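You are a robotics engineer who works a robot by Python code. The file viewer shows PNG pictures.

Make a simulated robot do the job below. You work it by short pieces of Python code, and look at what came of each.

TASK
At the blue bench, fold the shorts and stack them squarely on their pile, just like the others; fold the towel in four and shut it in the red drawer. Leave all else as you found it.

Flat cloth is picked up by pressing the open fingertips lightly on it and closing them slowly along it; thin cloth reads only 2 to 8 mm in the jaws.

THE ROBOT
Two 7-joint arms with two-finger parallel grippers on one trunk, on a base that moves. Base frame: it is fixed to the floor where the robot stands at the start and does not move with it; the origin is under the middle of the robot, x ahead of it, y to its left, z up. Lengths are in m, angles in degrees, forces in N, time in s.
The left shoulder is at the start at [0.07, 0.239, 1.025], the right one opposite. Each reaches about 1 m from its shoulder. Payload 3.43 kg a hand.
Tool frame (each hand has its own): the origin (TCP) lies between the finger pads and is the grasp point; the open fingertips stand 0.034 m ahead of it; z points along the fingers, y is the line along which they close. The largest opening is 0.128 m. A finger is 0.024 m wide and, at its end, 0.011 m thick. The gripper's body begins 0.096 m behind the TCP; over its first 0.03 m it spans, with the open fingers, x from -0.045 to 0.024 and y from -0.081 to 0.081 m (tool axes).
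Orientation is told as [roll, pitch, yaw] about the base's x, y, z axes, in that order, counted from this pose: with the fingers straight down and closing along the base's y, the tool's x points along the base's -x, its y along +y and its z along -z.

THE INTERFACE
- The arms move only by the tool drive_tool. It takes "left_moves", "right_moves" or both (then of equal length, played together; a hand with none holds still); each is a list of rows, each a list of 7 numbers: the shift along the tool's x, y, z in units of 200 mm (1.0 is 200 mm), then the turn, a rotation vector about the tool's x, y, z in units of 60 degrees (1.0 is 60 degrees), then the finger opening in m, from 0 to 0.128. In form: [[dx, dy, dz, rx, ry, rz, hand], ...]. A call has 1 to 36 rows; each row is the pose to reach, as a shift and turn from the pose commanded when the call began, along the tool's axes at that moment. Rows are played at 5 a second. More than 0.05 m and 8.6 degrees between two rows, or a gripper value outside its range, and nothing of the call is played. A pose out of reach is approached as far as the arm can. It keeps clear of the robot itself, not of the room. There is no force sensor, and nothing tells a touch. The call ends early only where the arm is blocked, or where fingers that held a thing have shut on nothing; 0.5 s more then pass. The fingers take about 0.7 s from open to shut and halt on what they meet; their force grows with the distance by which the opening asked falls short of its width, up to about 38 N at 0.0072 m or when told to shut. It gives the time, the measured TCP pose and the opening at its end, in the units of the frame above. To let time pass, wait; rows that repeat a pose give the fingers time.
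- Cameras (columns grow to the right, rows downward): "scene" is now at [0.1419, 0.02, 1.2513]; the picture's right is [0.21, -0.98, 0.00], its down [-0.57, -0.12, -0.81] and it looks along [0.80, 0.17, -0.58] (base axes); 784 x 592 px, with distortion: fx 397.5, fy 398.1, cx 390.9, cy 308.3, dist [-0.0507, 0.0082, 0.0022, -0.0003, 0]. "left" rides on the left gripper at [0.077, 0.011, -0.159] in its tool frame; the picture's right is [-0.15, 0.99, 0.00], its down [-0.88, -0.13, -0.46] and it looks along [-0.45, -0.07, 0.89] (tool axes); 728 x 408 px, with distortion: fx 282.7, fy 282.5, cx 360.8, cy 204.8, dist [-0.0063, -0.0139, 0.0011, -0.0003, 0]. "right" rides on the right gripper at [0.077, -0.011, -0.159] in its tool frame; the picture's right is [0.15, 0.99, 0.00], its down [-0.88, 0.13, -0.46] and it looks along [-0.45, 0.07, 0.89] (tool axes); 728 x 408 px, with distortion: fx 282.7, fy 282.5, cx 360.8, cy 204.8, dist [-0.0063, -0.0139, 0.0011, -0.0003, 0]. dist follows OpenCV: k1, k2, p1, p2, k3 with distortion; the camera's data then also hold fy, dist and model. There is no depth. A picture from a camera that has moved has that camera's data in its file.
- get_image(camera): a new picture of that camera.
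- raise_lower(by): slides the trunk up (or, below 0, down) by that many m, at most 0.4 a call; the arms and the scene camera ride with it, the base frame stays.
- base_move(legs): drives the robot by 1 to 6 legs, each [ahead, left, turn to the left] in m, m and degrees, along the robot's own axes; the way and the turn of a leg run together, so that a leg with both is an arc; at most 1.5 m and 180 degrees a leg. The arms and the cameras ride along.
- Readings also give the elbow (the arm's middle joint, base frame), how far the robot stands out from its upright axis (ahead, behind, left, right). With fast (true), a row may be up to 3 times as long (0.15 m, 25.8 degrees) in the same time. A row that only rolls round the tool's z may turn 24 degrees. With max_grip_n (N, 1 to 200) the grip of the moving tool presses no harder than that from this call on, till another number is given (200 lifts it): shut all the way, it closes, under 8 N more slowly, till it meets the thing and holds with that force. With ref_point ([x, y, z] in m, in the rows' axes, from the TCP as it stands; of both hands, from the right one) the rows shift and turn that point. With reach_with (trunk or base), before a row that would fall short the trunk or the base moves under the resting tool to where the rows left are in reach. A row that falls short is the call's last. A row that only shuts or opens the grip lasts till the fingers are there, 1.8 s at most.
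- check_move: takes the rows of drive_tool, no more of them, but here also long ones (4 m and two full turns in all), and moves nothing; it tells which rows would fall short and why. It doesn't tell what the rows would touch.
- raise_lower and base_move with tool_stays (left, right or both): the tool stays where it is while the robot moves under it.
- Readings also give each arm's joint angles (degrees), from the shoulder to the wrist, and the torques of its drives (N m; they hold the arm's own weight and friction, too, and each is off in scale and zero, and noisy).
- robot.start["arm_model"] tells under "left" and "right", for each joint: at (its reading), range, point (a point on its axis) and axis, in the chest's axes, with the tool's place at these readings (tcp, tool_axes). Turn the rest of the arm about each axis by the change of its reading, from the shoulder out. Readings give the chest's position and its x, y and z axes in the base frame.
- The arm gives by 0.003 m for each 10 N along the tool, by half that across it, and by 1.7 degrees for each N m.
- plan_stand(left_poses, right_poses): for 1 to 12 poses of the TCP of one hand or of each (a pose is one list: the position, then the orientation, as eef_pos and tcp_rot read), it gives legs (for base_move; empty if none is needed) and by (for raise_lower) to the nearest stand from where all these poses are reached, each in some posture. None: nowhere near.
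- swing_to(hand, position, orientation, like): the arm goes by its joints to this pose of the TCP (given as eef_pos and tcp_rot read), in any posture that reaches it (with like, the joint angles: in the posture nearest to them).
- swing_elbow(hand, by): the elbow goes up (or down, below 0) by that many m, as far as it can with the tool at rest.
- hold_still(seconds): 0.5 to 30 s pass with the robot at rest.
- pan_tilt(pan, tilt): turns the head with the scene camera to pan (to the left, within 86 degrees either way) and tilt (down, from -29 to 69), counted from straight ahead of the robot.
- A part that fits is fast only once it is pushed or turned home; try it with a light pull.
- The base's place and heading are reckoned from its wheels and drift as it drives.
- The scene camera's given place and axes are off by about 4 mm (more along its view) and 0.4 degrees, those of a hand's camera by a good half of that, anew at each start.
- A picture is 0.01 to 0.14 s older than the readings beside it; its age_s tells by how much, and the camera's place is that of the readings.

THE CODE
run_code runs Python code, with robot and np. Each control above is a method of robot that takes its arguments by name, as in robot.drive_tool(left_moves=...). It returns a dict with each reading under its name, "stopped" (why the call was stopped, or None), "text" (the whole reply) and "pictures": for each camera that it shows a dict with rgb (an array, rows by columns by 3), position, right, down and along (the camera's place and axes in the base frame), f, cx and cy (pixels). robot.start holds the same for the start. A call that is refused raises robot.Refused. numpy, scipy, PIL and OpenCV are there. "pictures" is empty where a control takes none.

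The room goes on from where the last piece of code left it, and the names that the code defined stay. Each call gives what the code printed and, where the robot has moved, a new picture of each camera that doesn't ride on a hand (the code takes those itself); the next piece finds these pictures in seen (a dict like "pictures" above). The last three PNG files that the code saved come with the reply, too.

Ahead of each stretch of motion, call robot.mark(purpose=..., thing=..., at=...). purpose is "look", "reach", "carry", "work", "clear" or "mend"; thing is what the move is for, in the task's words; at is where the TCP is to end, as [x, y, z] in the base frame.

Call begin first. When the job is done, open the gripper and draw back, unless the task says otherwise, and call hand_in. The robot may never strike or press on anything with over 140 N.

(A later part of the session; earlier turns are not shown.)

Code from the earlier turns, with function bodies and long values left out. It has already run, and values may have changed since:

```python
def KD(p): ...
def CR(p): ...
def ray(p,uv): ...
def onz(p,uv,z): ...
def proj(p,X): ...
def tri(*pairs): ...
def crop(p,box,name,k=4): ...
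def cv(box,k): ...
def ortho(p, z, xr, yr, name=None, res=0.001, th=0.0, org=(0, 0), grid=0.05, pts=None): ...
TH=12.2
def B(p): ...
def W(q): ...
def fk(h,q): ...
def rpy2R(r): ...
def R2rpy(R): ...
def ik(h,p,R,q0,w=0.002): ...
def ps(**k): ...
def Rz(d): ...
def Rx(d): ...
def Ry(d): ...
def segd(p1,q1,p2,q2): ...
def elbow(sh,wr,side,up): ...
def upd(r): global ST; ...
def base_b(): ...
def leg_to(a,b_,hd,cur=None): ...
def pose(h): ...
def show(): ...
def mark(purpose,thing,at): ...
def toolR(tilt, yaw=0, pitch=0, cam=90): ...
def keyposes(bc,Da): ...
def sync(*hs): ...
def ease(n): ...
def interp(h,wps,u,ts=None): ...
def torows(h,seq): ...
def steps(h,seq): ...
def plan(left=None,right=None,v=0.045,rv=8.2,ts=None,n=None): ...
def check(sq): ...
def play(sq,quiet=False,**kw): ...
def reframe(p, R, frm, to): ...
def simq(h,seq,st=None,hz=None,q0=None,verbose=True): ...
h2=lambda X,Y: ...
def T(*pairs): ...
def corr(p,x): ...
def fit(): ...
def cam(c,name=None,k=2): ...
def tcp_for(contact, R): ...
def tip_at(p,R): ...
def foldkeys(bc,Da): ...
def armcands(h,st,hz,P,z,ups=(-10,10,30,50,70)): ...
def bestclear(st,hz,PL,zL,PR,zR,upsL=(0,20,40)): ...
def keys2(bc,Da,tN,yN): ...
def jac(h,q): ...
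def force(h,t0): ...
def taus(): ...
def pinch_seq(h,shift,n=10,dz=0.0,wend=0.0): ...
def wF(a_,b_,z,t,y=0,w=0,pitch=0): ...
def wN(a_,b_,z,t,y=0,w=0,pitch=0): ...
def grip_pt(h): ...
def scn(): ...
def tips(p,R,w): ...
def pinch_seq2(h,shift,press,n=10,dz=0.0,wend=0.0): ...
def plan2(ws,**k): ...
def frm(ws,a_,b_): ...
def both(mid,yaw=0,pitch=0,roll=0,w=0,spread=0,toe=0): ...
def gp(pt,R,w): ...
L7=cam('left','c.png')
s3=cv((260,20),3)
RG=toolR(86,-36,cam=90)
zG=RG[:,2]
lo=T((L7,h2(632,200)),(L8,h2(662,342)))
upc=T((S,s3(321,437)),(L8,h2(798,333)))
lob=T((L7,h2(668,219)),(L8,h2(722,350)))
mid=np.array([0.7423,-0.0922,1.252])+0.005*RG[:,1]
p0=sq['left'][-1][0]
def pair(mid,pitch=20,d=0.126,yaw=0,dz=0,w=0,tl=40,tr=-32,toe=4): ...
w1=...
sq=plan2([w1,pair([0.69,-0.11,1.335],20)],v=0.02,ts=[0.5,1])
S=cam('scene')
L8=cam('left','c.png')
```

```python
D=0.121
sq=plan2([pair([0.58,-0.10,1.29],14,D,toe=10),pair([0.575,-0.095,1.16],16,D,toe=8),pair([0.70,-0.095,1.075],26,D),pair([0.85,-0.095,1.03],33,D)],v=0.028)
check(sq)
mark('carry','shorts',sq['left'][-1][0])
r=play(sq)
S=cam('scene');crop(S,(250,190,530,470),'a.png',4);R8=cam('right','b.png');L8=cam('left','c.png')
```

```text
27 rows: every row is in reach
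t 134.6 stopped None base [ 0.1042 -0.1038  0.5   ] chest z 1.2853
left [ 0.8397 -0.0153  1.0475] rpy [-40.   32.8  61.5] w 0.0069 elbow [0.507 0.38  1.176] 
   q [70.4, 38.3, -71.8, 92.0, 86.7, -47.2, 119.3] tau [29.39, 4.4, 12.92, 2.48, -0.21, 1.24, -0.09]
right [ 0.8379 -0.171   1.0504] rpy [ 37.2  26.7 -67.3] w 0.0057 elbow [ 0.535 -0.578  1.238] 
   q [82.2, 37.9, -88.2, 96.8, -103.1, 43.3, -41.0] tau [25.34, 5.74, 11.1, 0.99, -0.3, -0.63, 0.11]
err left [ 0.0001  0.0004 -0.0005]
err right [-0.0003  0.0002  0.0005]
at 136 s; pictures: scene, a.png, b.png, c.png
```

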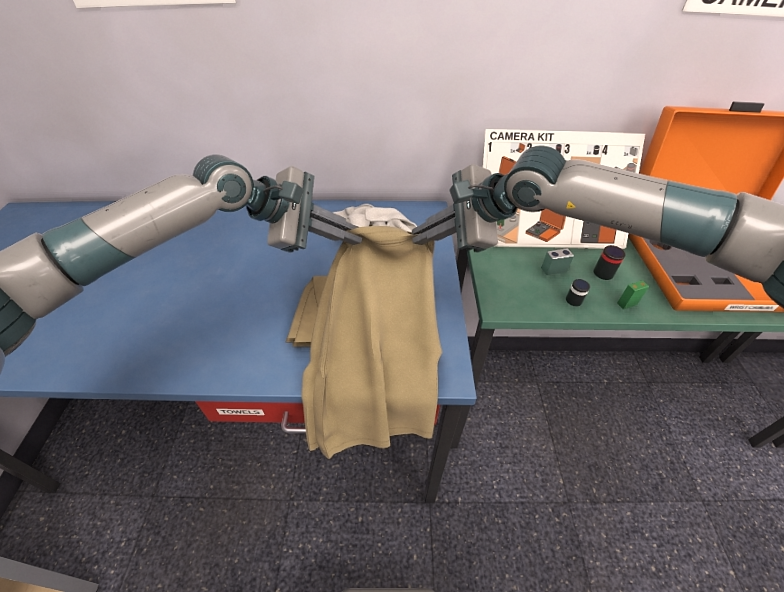

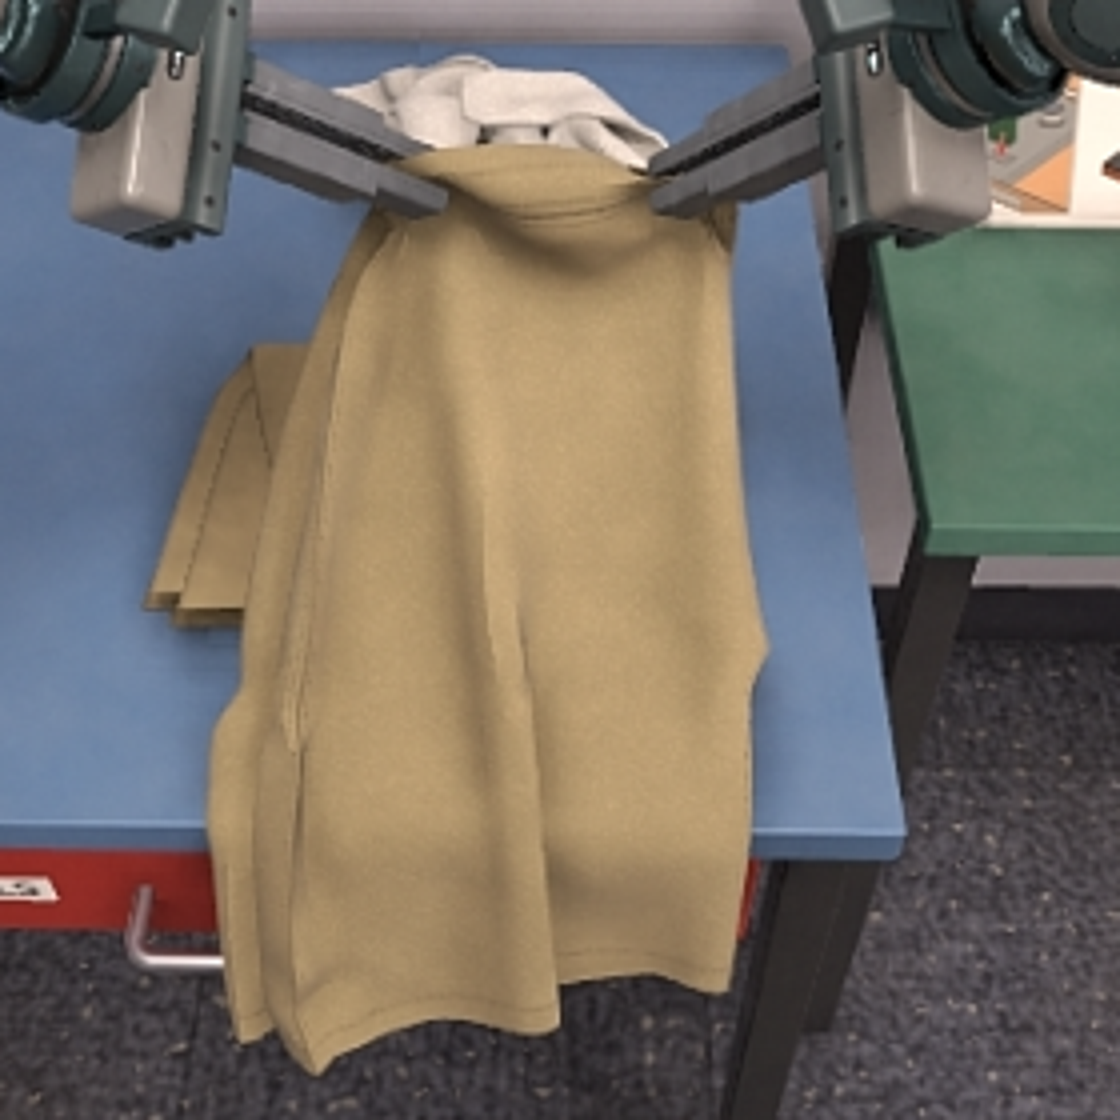

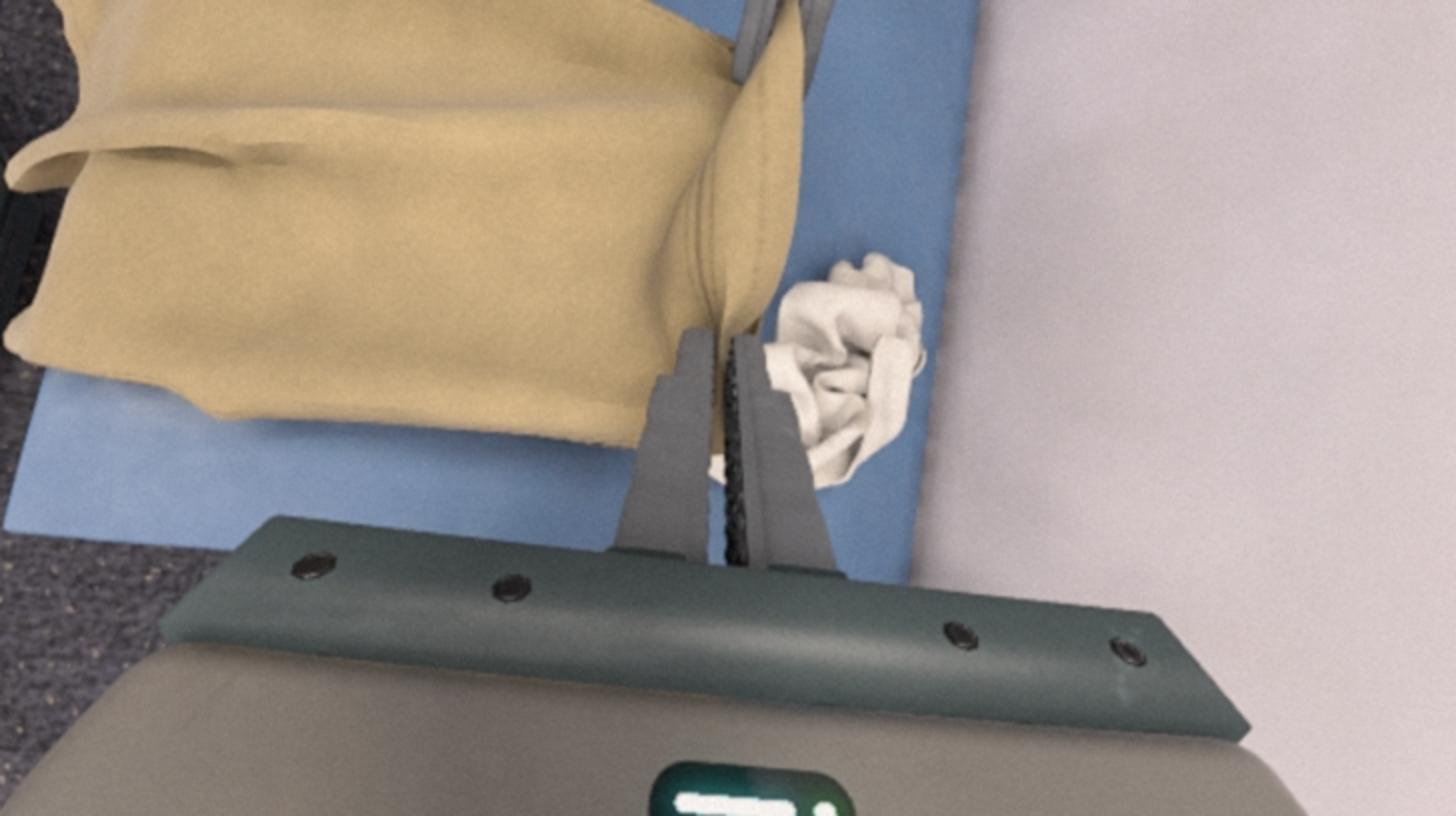

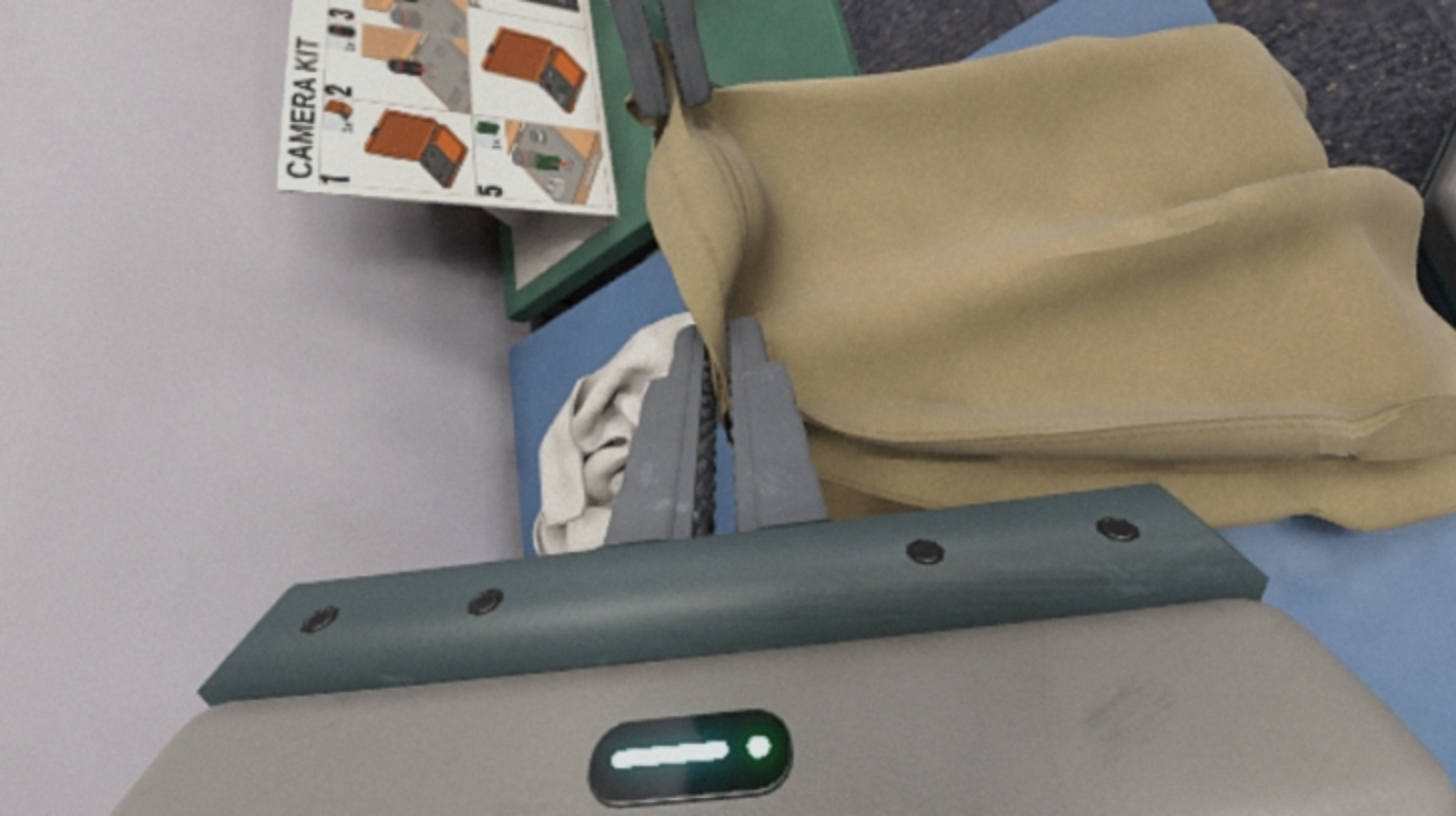

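```python
sq=plan2([pair([0.93,-0.09,0.985],38,D,yaw=-3),pair([1.0,-0.088,0.965],42,D,yaw=-4)],v=0.022)
check(sq)
mark('carry','shorts',sq['left'][-1][0])
r=play(sq)
S=cam('scene');crop(S,(250,190,530,470),'a.png',4);R8=cam('right','b.png')
ortho(S,0.826,(0.55,1.05),(-0.3,0.2),'c.png',th=TH,res=0.0005)
```

```text
11 rows: every row is in reach
t 138.3 stopped None base [ 0.1042 -0.1038  0.5   ] chest z 1.285
left [ 0.9931 -0.0078  0.9793] rpy [-49.1  28.6  52.8] w 0.0069 elbow [0.563 0.241 1.143] 
   q [67.8, 17.5, -59.9, 42.4, 102.8, -50.7, 68.1] tau [35.03, 3.18, 7.69, 5.23, 0.37, 1.13, -0.03]
right [ 0.9799 -0.1635  0.9826] rpy [ 46.8  23.1 -67. ] w 0.0057 elbow [ 0.571 -0.487  1.189] 
   q [75.9, 24.3, -87.2, 65.0, -98.5, 30.7, -62.3] tau [30.18, 5.71, 9.71, 2.04, 0.04, -0.93, 0.02]
err left [ 0.0006 -0.     -0.0016]
err right [-0.     -0.0003 -0.    ]
at 138 s; pictures: scene, a.png, b.png, c.png
```

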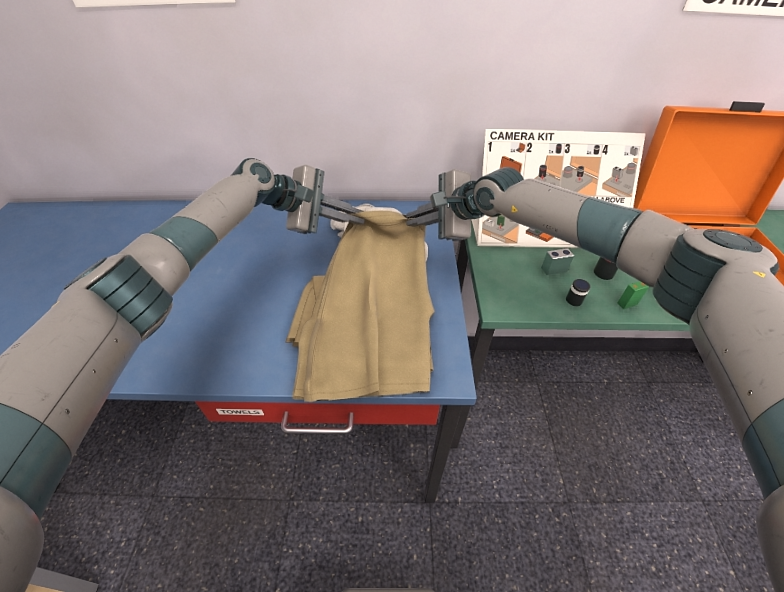

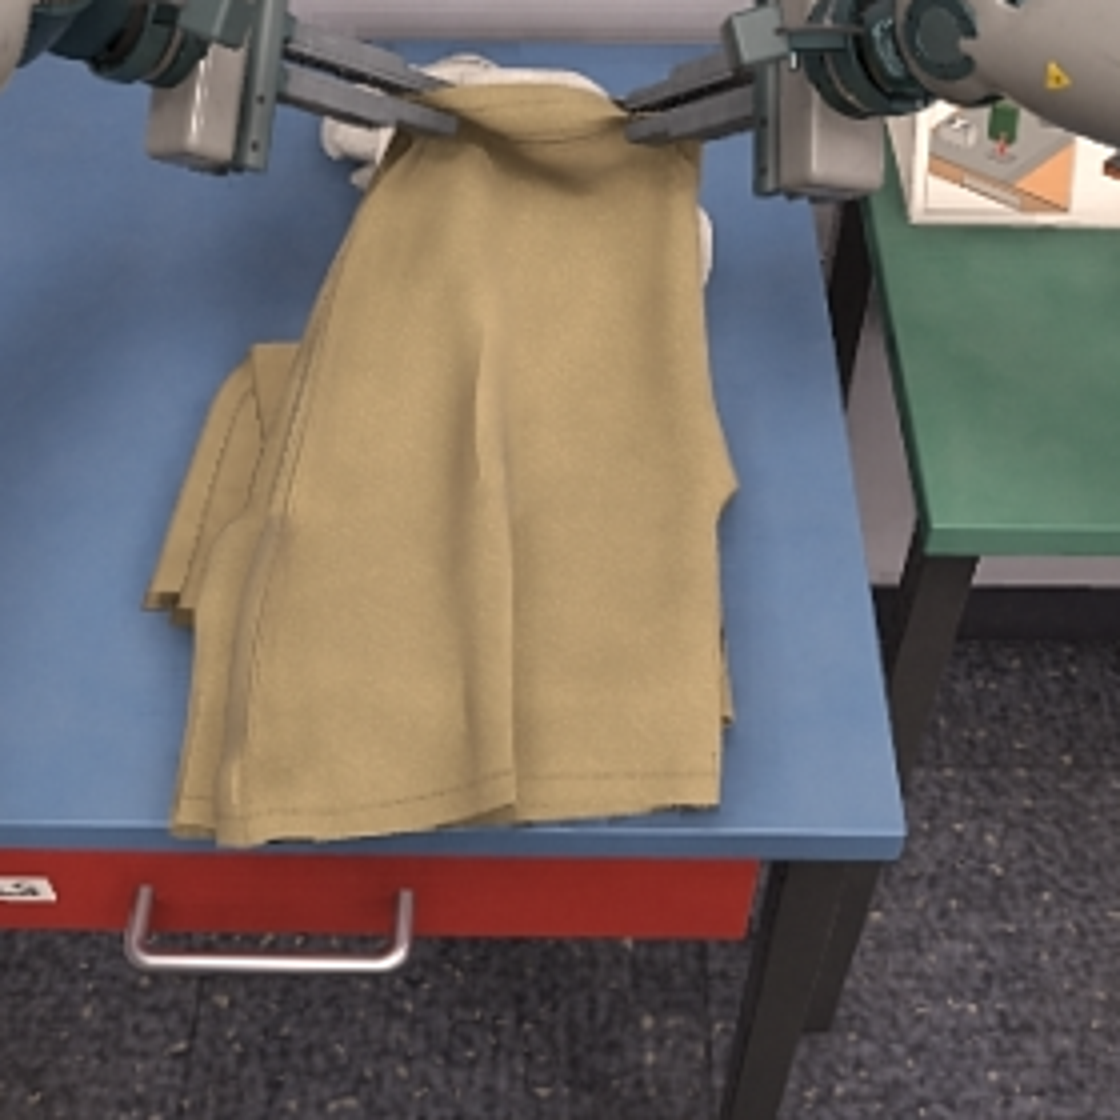

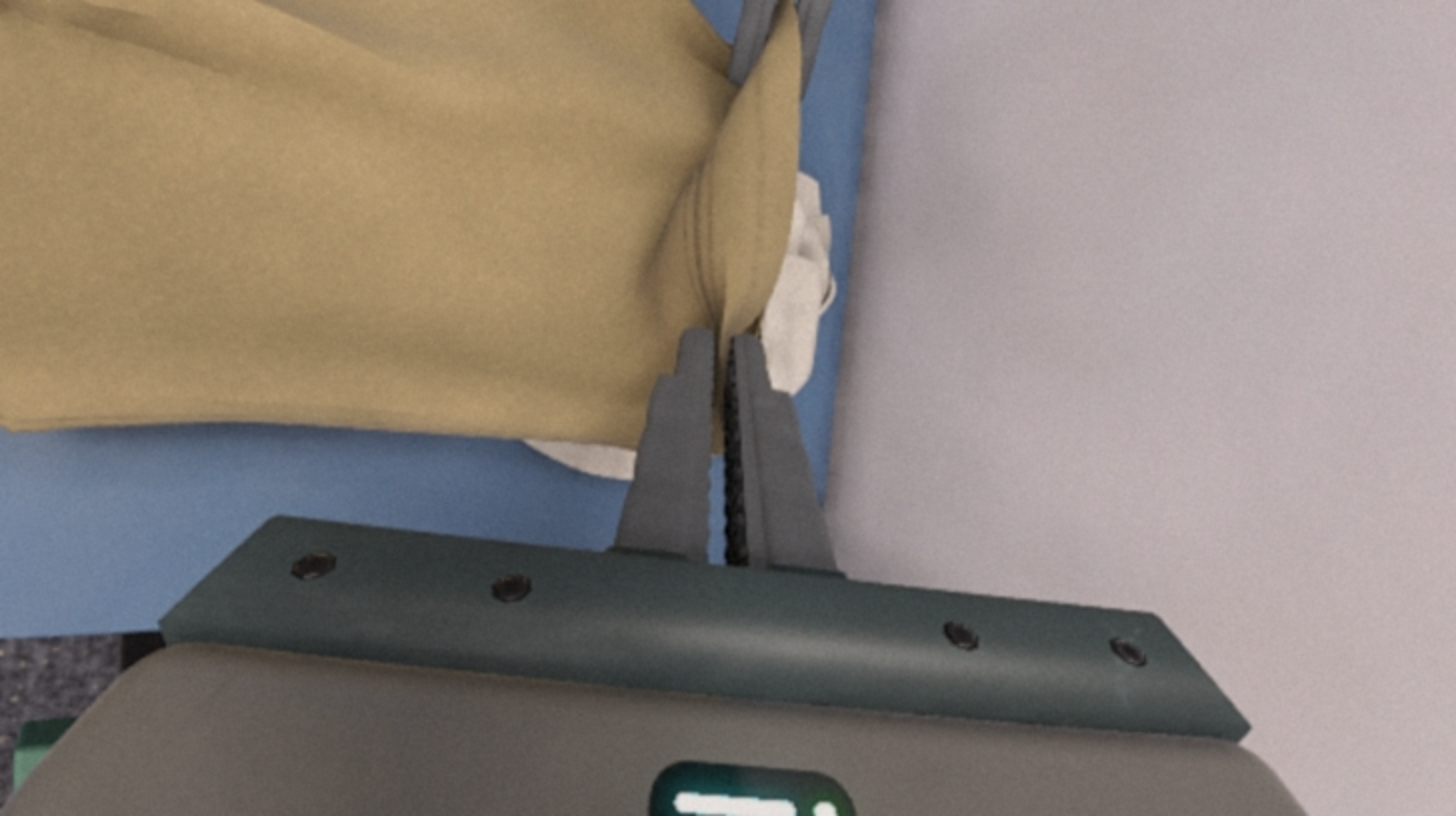

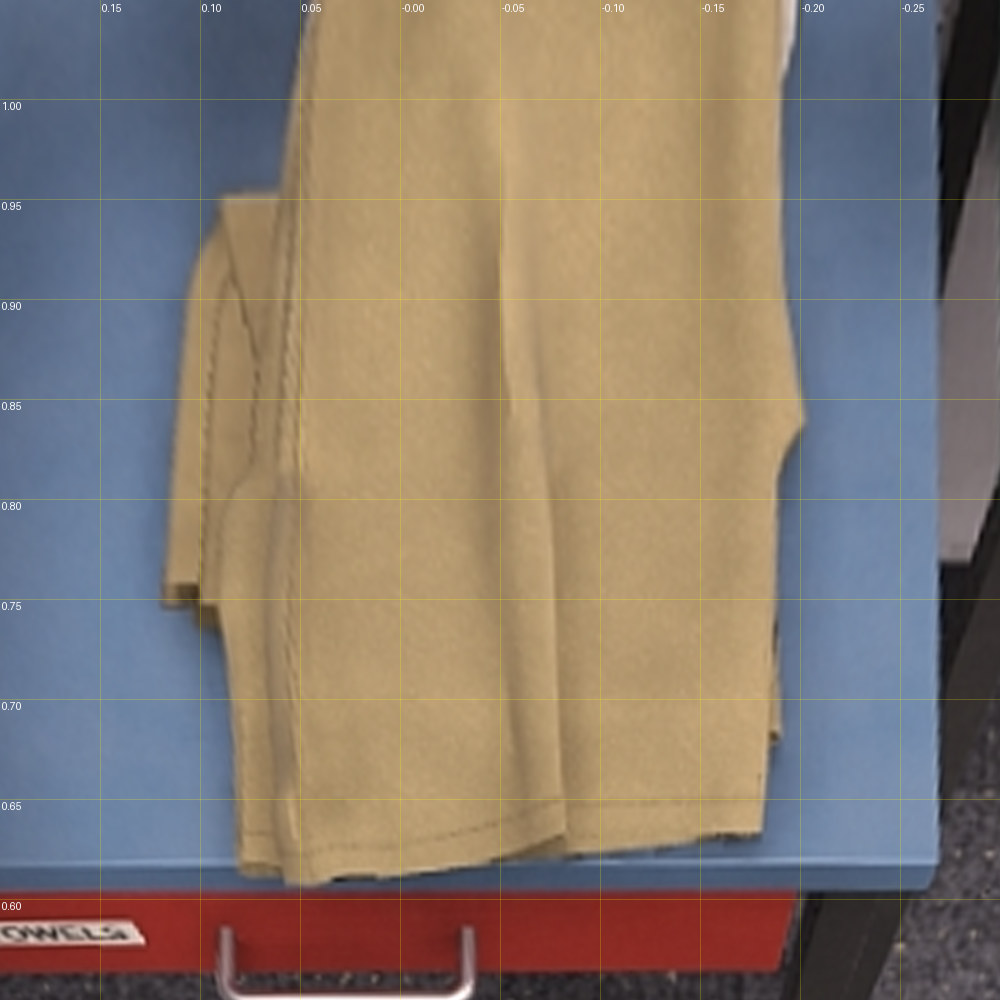

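```python
cb=base_b()
lg=leg_to(cb[0]+0.095,cb[1]+0.014,cb[2]);print(lg)
mark('carry','shorts',pose('left')[0]+[0.095,0.014,0])
r=upd(robot.base_move(legs=[lg]));sync();show()
S=cam('scene');crop(S,(230,210,530,500),'a.png',4)
ortho(S,0.826,(0.55,1.05),(-0.3,0.2),'c.png',th=TH,res=0.0005)
```

```text
[0.0951185541880735, 0.013170446050552872, 0.0]
t 140.3 stopped None base [ 0.197  -0.0946  0.5   ] chest z 1.285
left [1.0855 0.0059 0.9804] rpy [-49.2  28.5  52.8] w 0.0067 elbow [0.655 0.255 1.143] 
   q [67.8, 17.6, -60.0, 42.7, 102.7, -50.6, 68.4] tau [34.2, 3.44, 8.19, 4.18, 0.5, 0.94, -0.1]
right [ 1.0719 -0.1499  0.9833] rpy [ 46.9  23.1 -67. ] w 0.0057 elbow [ 0.663 -0.473  1.189] 
   q [76.0, 24.4, -87.2, 65.1, -98.6, 30.7, -62.3] tau [29.86, 5.68, 9.81, 1.29, 0.06, -1.0, 0.08]
at 140 s; pictures: scene, a.png, c.png
```

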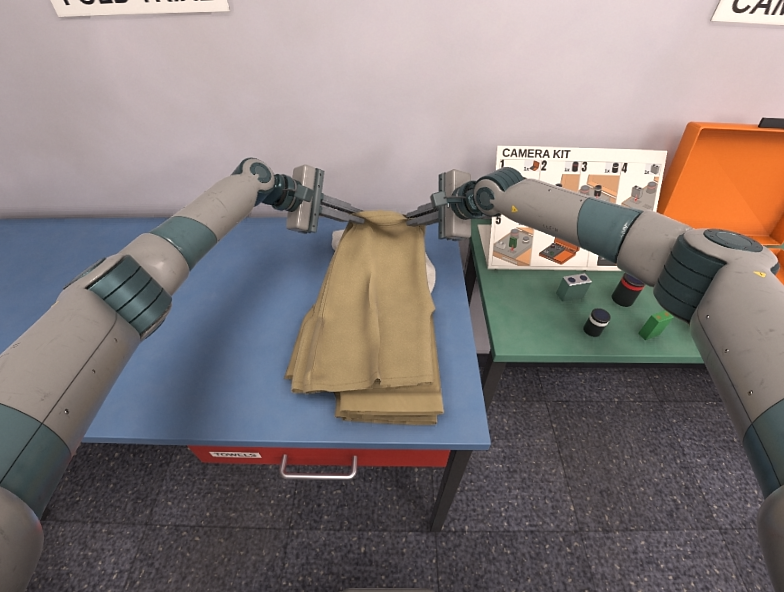

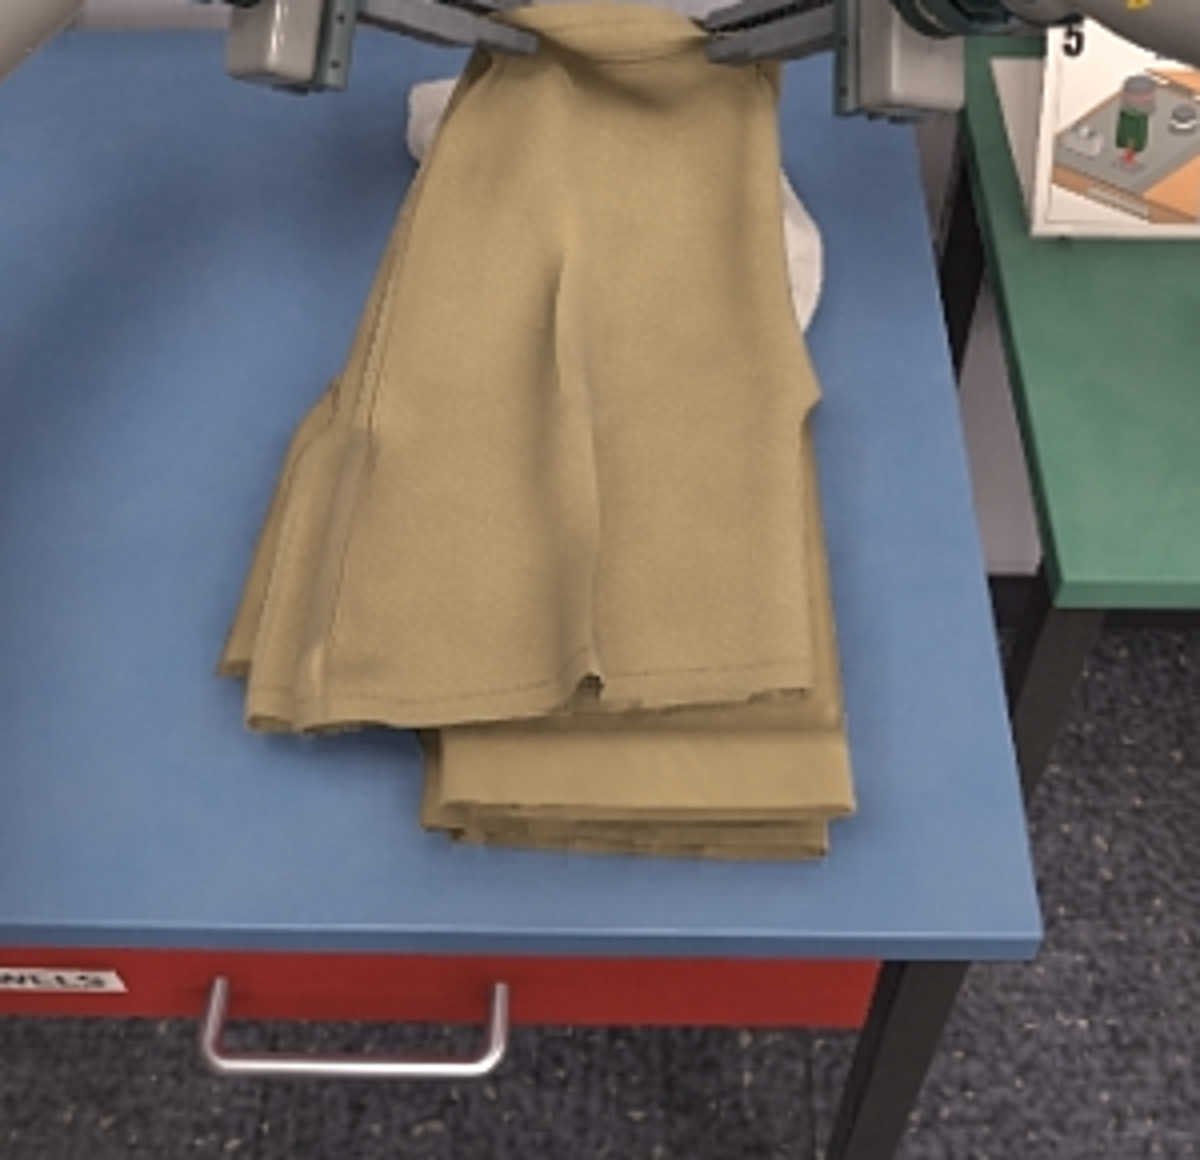

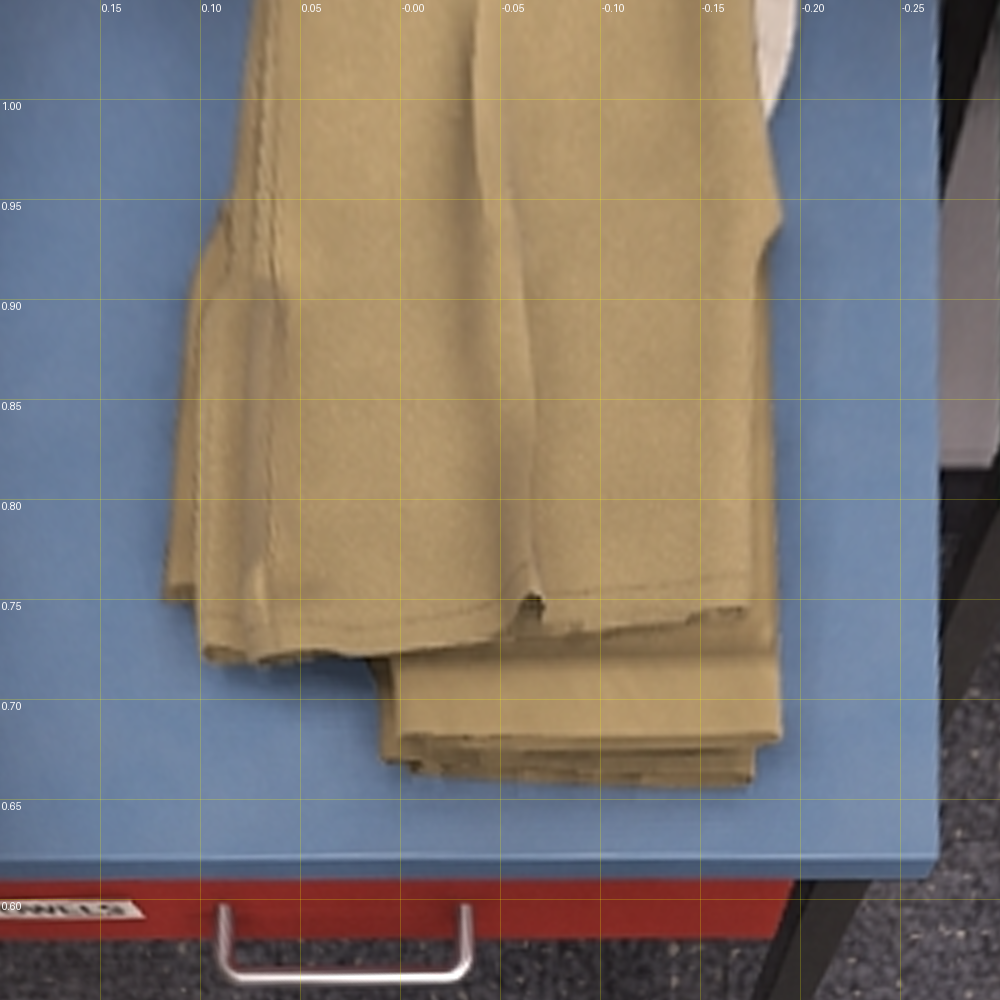

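```python
print(grip_pt('left'),grip_pt('right'))
sq=plan2([pair([1.098,-0.078,1.0],44,D,yaw=-6,dz=0.014)],v=0.012)
check(sq)
mark('work','shorts',sq['left'][-1][0])
r=play(sq)
S=cam('scene');ortho(S,0.826,(0.55,1.05),(-0.3,0.2),'c.png',th=TH,res=0.0005)
sq=plan2([pair([1.0,-0.08,1.045],38,D,yaw=-3,dz=0.005),pair([0.90,-0.085,1.03],36,D),pair([0.80,-0.088,0.965],38,D),pair([0.735,-0.09,0.885],42,D)],v=0.03)
check(sq)
for h in sq:simq(h,sq[h])
```

```text
[ 1.0971 -0.0138  0.9643] [ 1.0878 -0.135   0.9657]
5 rows: every row is in reach
t 141.9 stopped None base [ 0.1969 -0.0945  0.5   ] chest z 1.285
left [1.0926 0.0009 1.0211] rpy [-51.3  27.7  49.9] w 0.0069 elbow [0.662 0.254 1.16 ] 
   q [70.2, 17.4, -58.5, 42.7, 102.7, -52.9, 67.4] tau [35.23, 3.27, 8.37, 4.46, 0.69, 1.17, -0.09]
right [ 1.0746 -0.1519  1.0111] rpy [ 48.7  22.4 -68.4] w 0.0057 elbow [ 0.663 -0.482  1.204] 
   q [78.1, 25.6, -87.9, 68.7, -105.3, 30.9, -53.5] tau [29.64, 6.18, 9.59, 1.52, -0.15, -0.65, 0.19]
err left [-0.0002 -0.0015 -0.0013]
err right [-0.0001  0.0005  0.001 ]
19 rows: every row is in reach
2 [ 70.  23. -61.  56. 100. -52.  80.] 0.0 [0.64 0.29 1.16]
5 [ 69.  33. -65.  80.  91. -50. 104.] 0.0 [0.61 0.36 1.17]
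8 [ 65.  41. -67. 100.  79. -47. 124.] 0.0 [0.58 0.4  1.15]
11 [ 58.  46. -68. 113.  66. -44. 135.] 0.0 [0.54 0.43 1.13]
14 [ 47.  48. -68. 121.  51. -41. 141.] 0.0 [0.49 0.45 1.09]
17 [ 38.  49. -67. 123.  39. -38. 143.] 0.0 [0.46 0.45 1.05]
18 [ 37.  48. -67. 123.  37. -37. 143.] 0.0 [0.45 0.45 1.05]
2 [  80.   28.  -88.   74. -105.   35.  -50.] 0.0 [ 0.66 -0.5   1.22]
5 [  82.   34.  -88.   90. -107.   41.  -41.] 0.0 [ 0.64 -0.55  1.24]
8 [  81.   41.  -88.  105. -113.   43.  -32.] 0.0 [ 0.61 -0.59  1.23]
11 [  73.   45.  -87.  118. -129.   45.  -21.] 0.0 [ 0.58 -0.61  1.19]
14 [  63.   47.  -87.  125. -147.   47.  -13.] 0.0 [ 0.55 -0.62  1.14]
17 [  53.   48.  -87.  127. -160.   47.  -10.] 0.0 [ 0.52 -0.63  1.1 ]
18 [  52.   48.  -86.  127. -162.   47.  -10.] 0.0 [ 0.52 -0.63  1.09]
at 142 s; pictures: scene, c.png
```

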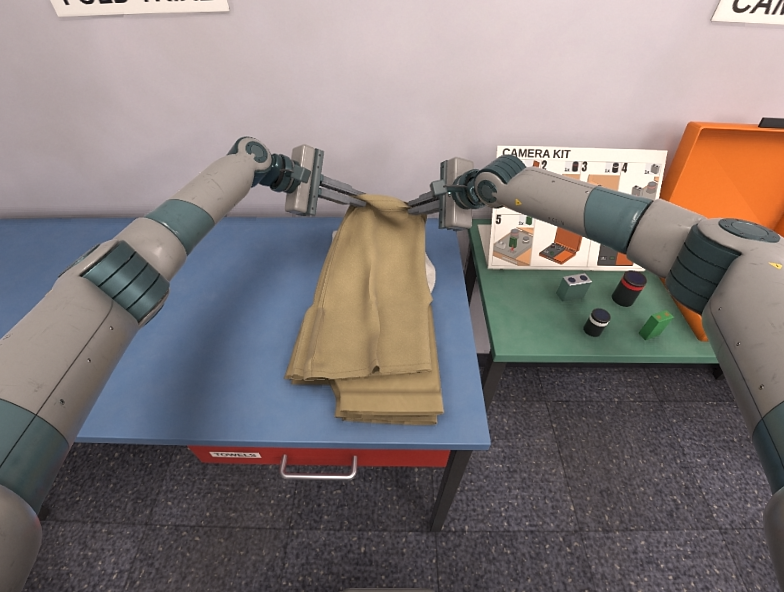

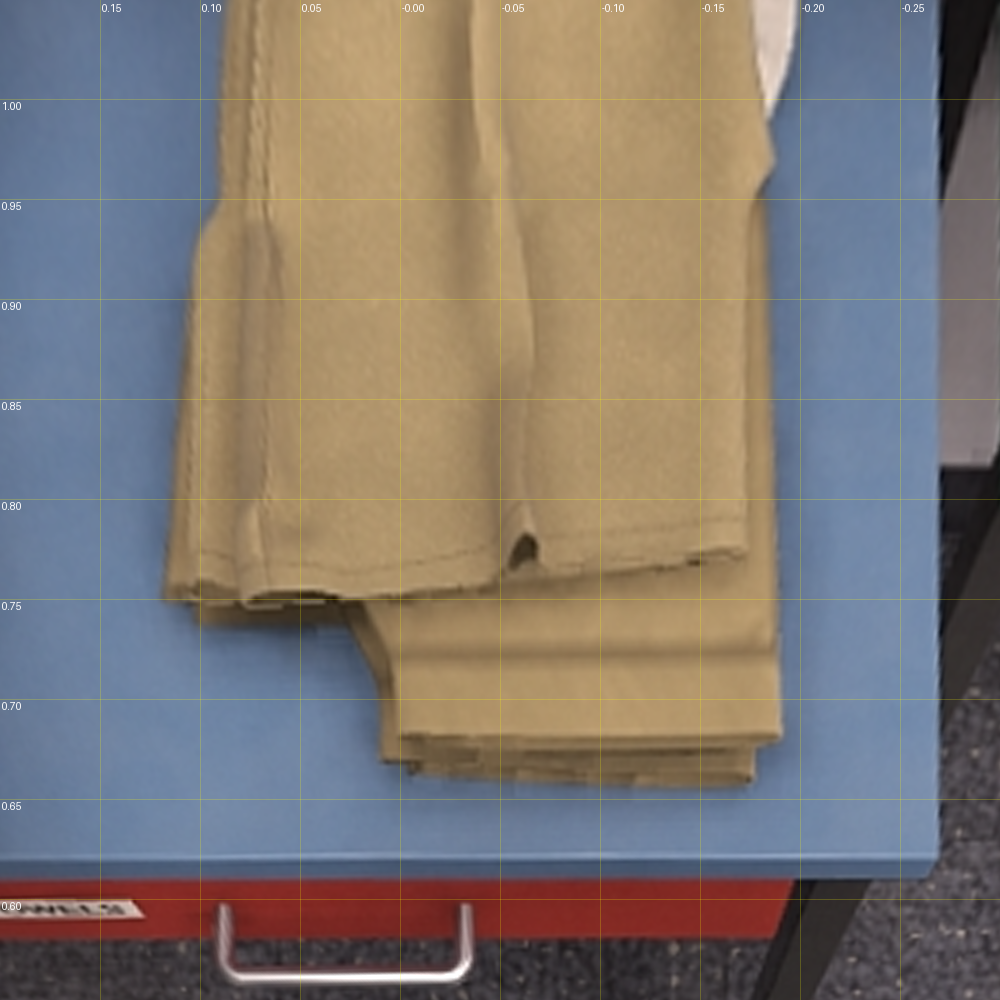

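```python
sq=plan2([pair([1.0,-0.08,1.045],38,D,yaw=-3,dz=0.005),pair([0.90,-0.085,1.03],36,D),pair([0.80,-0.09,0.965],38,D),pair([0.74,-0.092,0.895],40,D)],v=0.03)
mark('work','shorts',sq['left'][-1][0])
r=play(sq)
S=cam('scene');ortho(S,0.84,(0.55,1.05),(-0.3,0.2),'a.png',th=TH,res=0.0005);R8=cam('right','b.png');L8=cam('left','c.png')
```

```text
t 146.3 stopped None base [ 0.1969 -0.0945  0.5   ] chest z 1.2846
left [ 0.727  -0.013   0.9115] rpy [-47.4  29.5  57.9] w 0.0067 elbow [0.472 0.45  1.062] 
   q [41.4, 48.5, -70.2, 124.2, 38.2, -39.3, 147.4] tau [18.15, 8.04, 9.1, 5.67, -0.11, 0.81, 0.01]
right [ 0.7255 -0.1684  0.9136] rpy [ 44.7  24.2 -63.9] w 0.0057 elbow [ 0.525 -0.629  1.111] 
   q [55.1, 48.9, -87.6, 128.7, -157.5, 46.5, -9.6] tau [17.0, 9.57, 8.64, 6.09, -0.06, -0.65, 0.06]
err left [-0.0005 -0.0004  0.0001]
err right [-0.0003 -0.0001  0.0004]
at 146 s; pictures: scene, a.png, b.png, c.png
```

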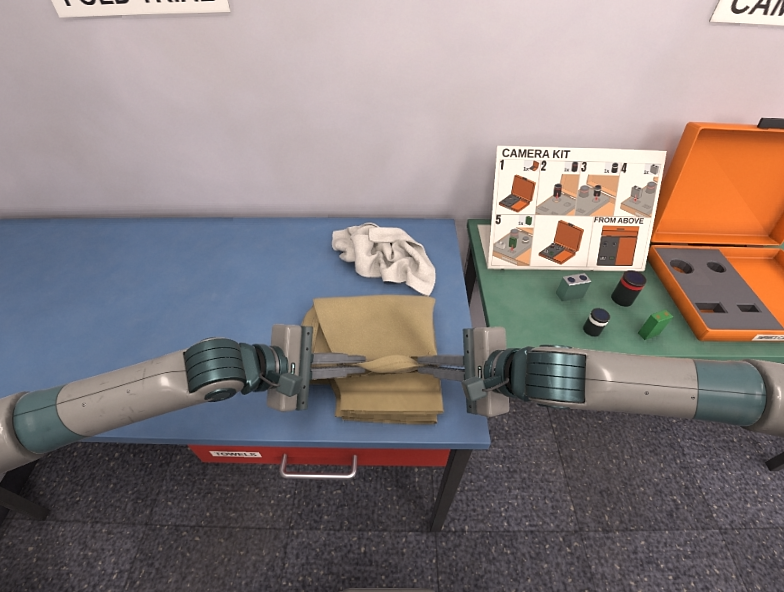

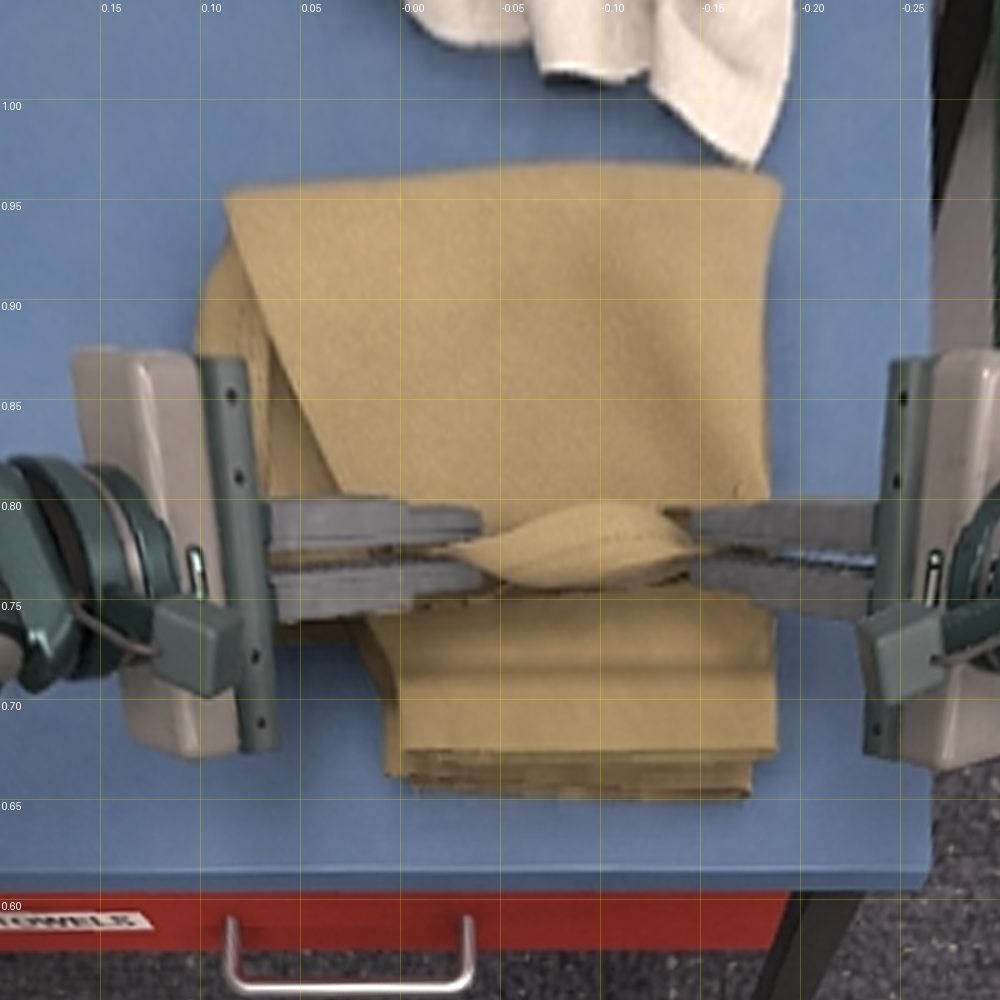

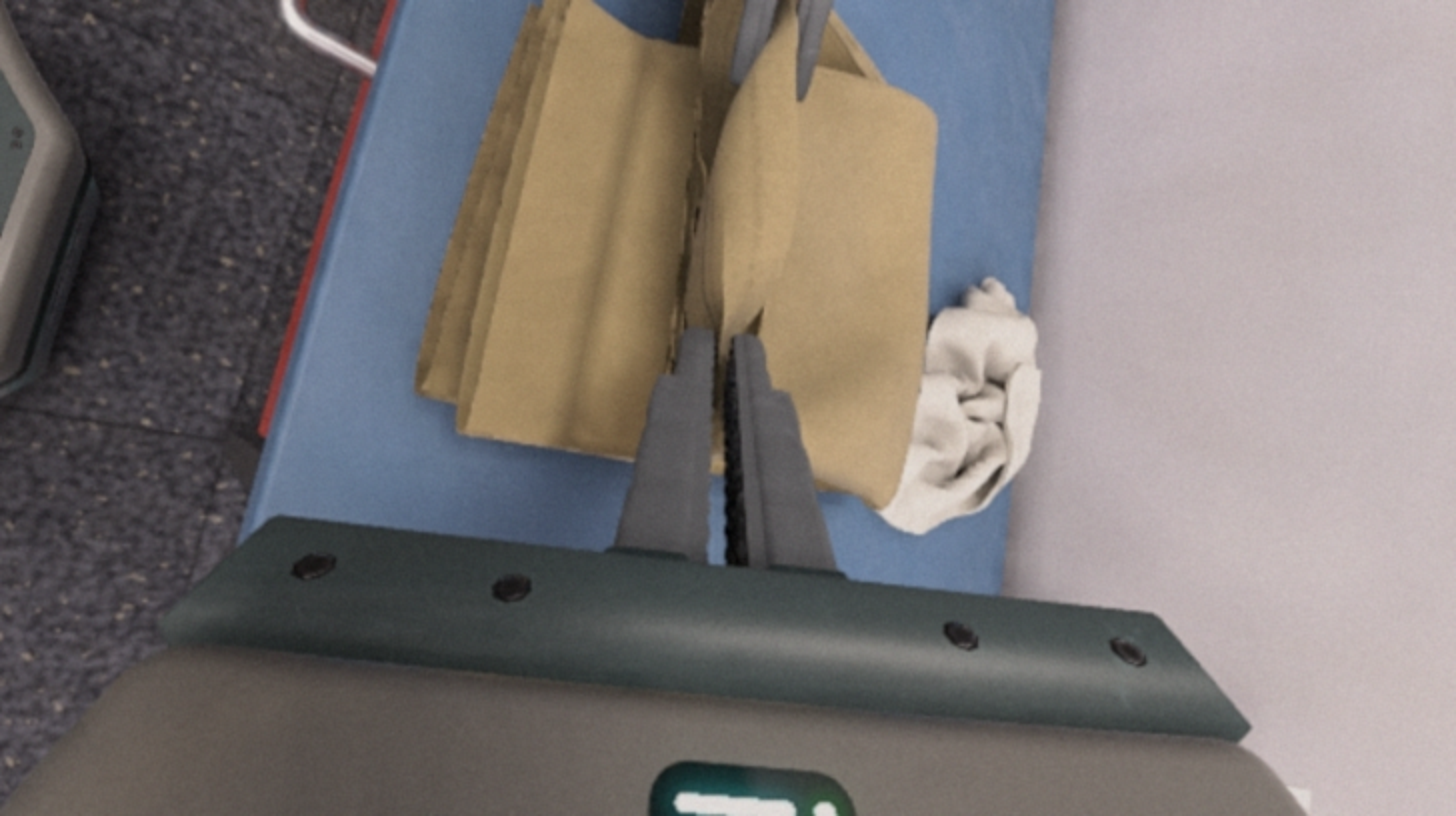

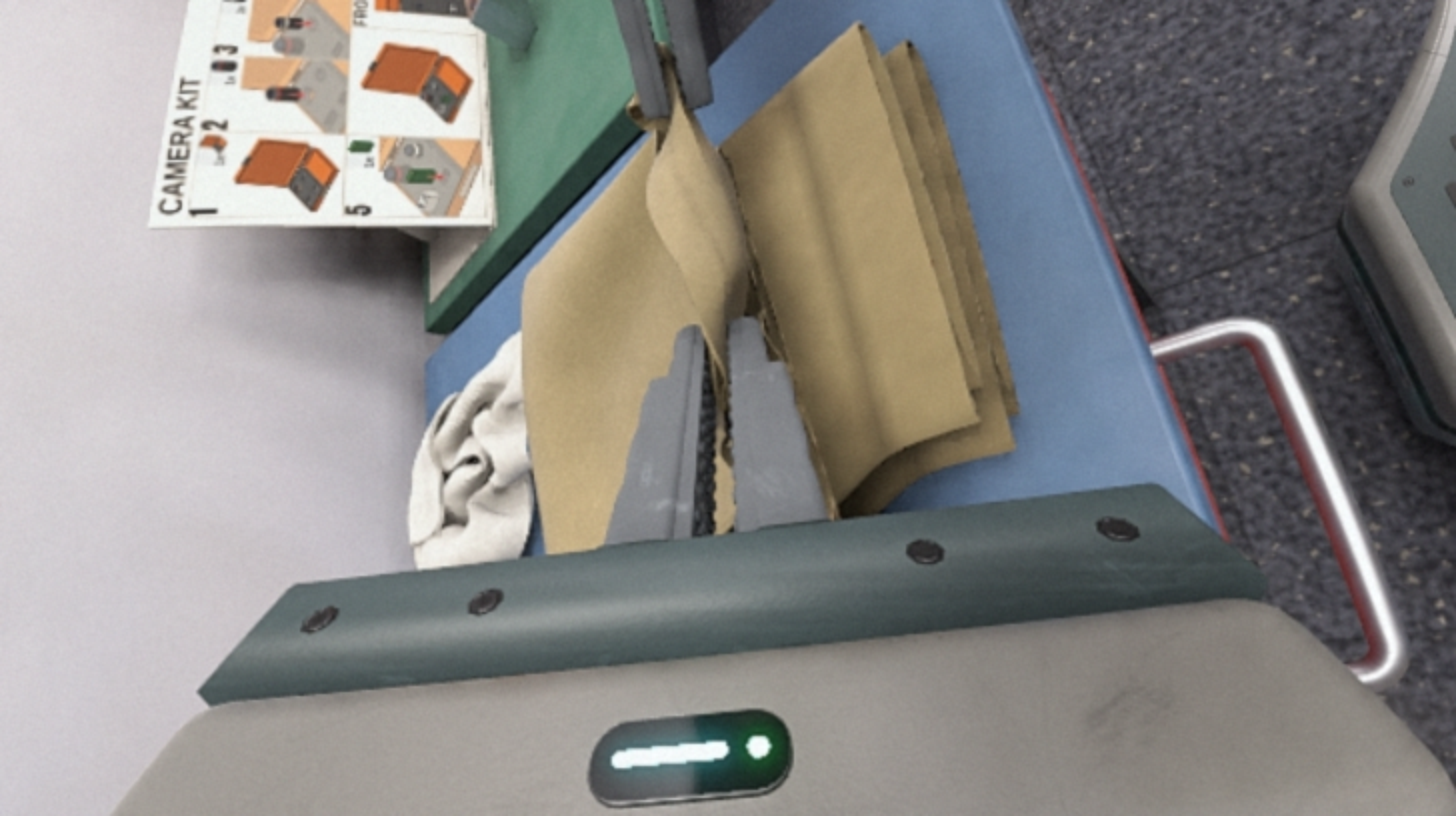

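```python
fin=pair([0.716,-0.092,0.858],40,D)
sq=plan2([fin],v=0.018)
check(sq)
mark('work','shorts',sq['left'][-1][0])
r=play(sq)
S=cam('scene');ortho(S,0.84,(0.55,1.05),(-0.3,0.2),'a.png',th=TH,res=0.0005);R8=cam('right','b.png')
```

```text
4 rows: every row is in reach
t 148.4 stopped None base [ 0.1969 -0.0945  0.5   ] chest z 1.285
left [ 0.7032 -0.013   0.8747] rpy [-47.4  29.5  57.9] w 0.0067 elbow [0.45  0.451 1.044] 
   q [36.3, 48.5, -71.2, 123.5, 31.9, -36.6, 148.7] tau [16.6, 8.16, 7.64, 6.31, -0.09, 1.01, -0.01]
right [ 0.7015 -0.1682  0.877 ] rpy [ 44.8  24.1 -63.9] w 0.0057 elbow [ 0.489 -0.628  1.065] 
   q [43.6, 48.4, -81.1, 128.2, -162.0, 47.0, -13.8] tau [14.46, 10.03, 7.5, 7.24, 0.06, -0.57, 0.15]
err left [-0.0003 -0.0004  0.0003]
err right [-0.0003  0.0001  0.0008]
at 148 s; pictures: scene, a.png, b.png
```

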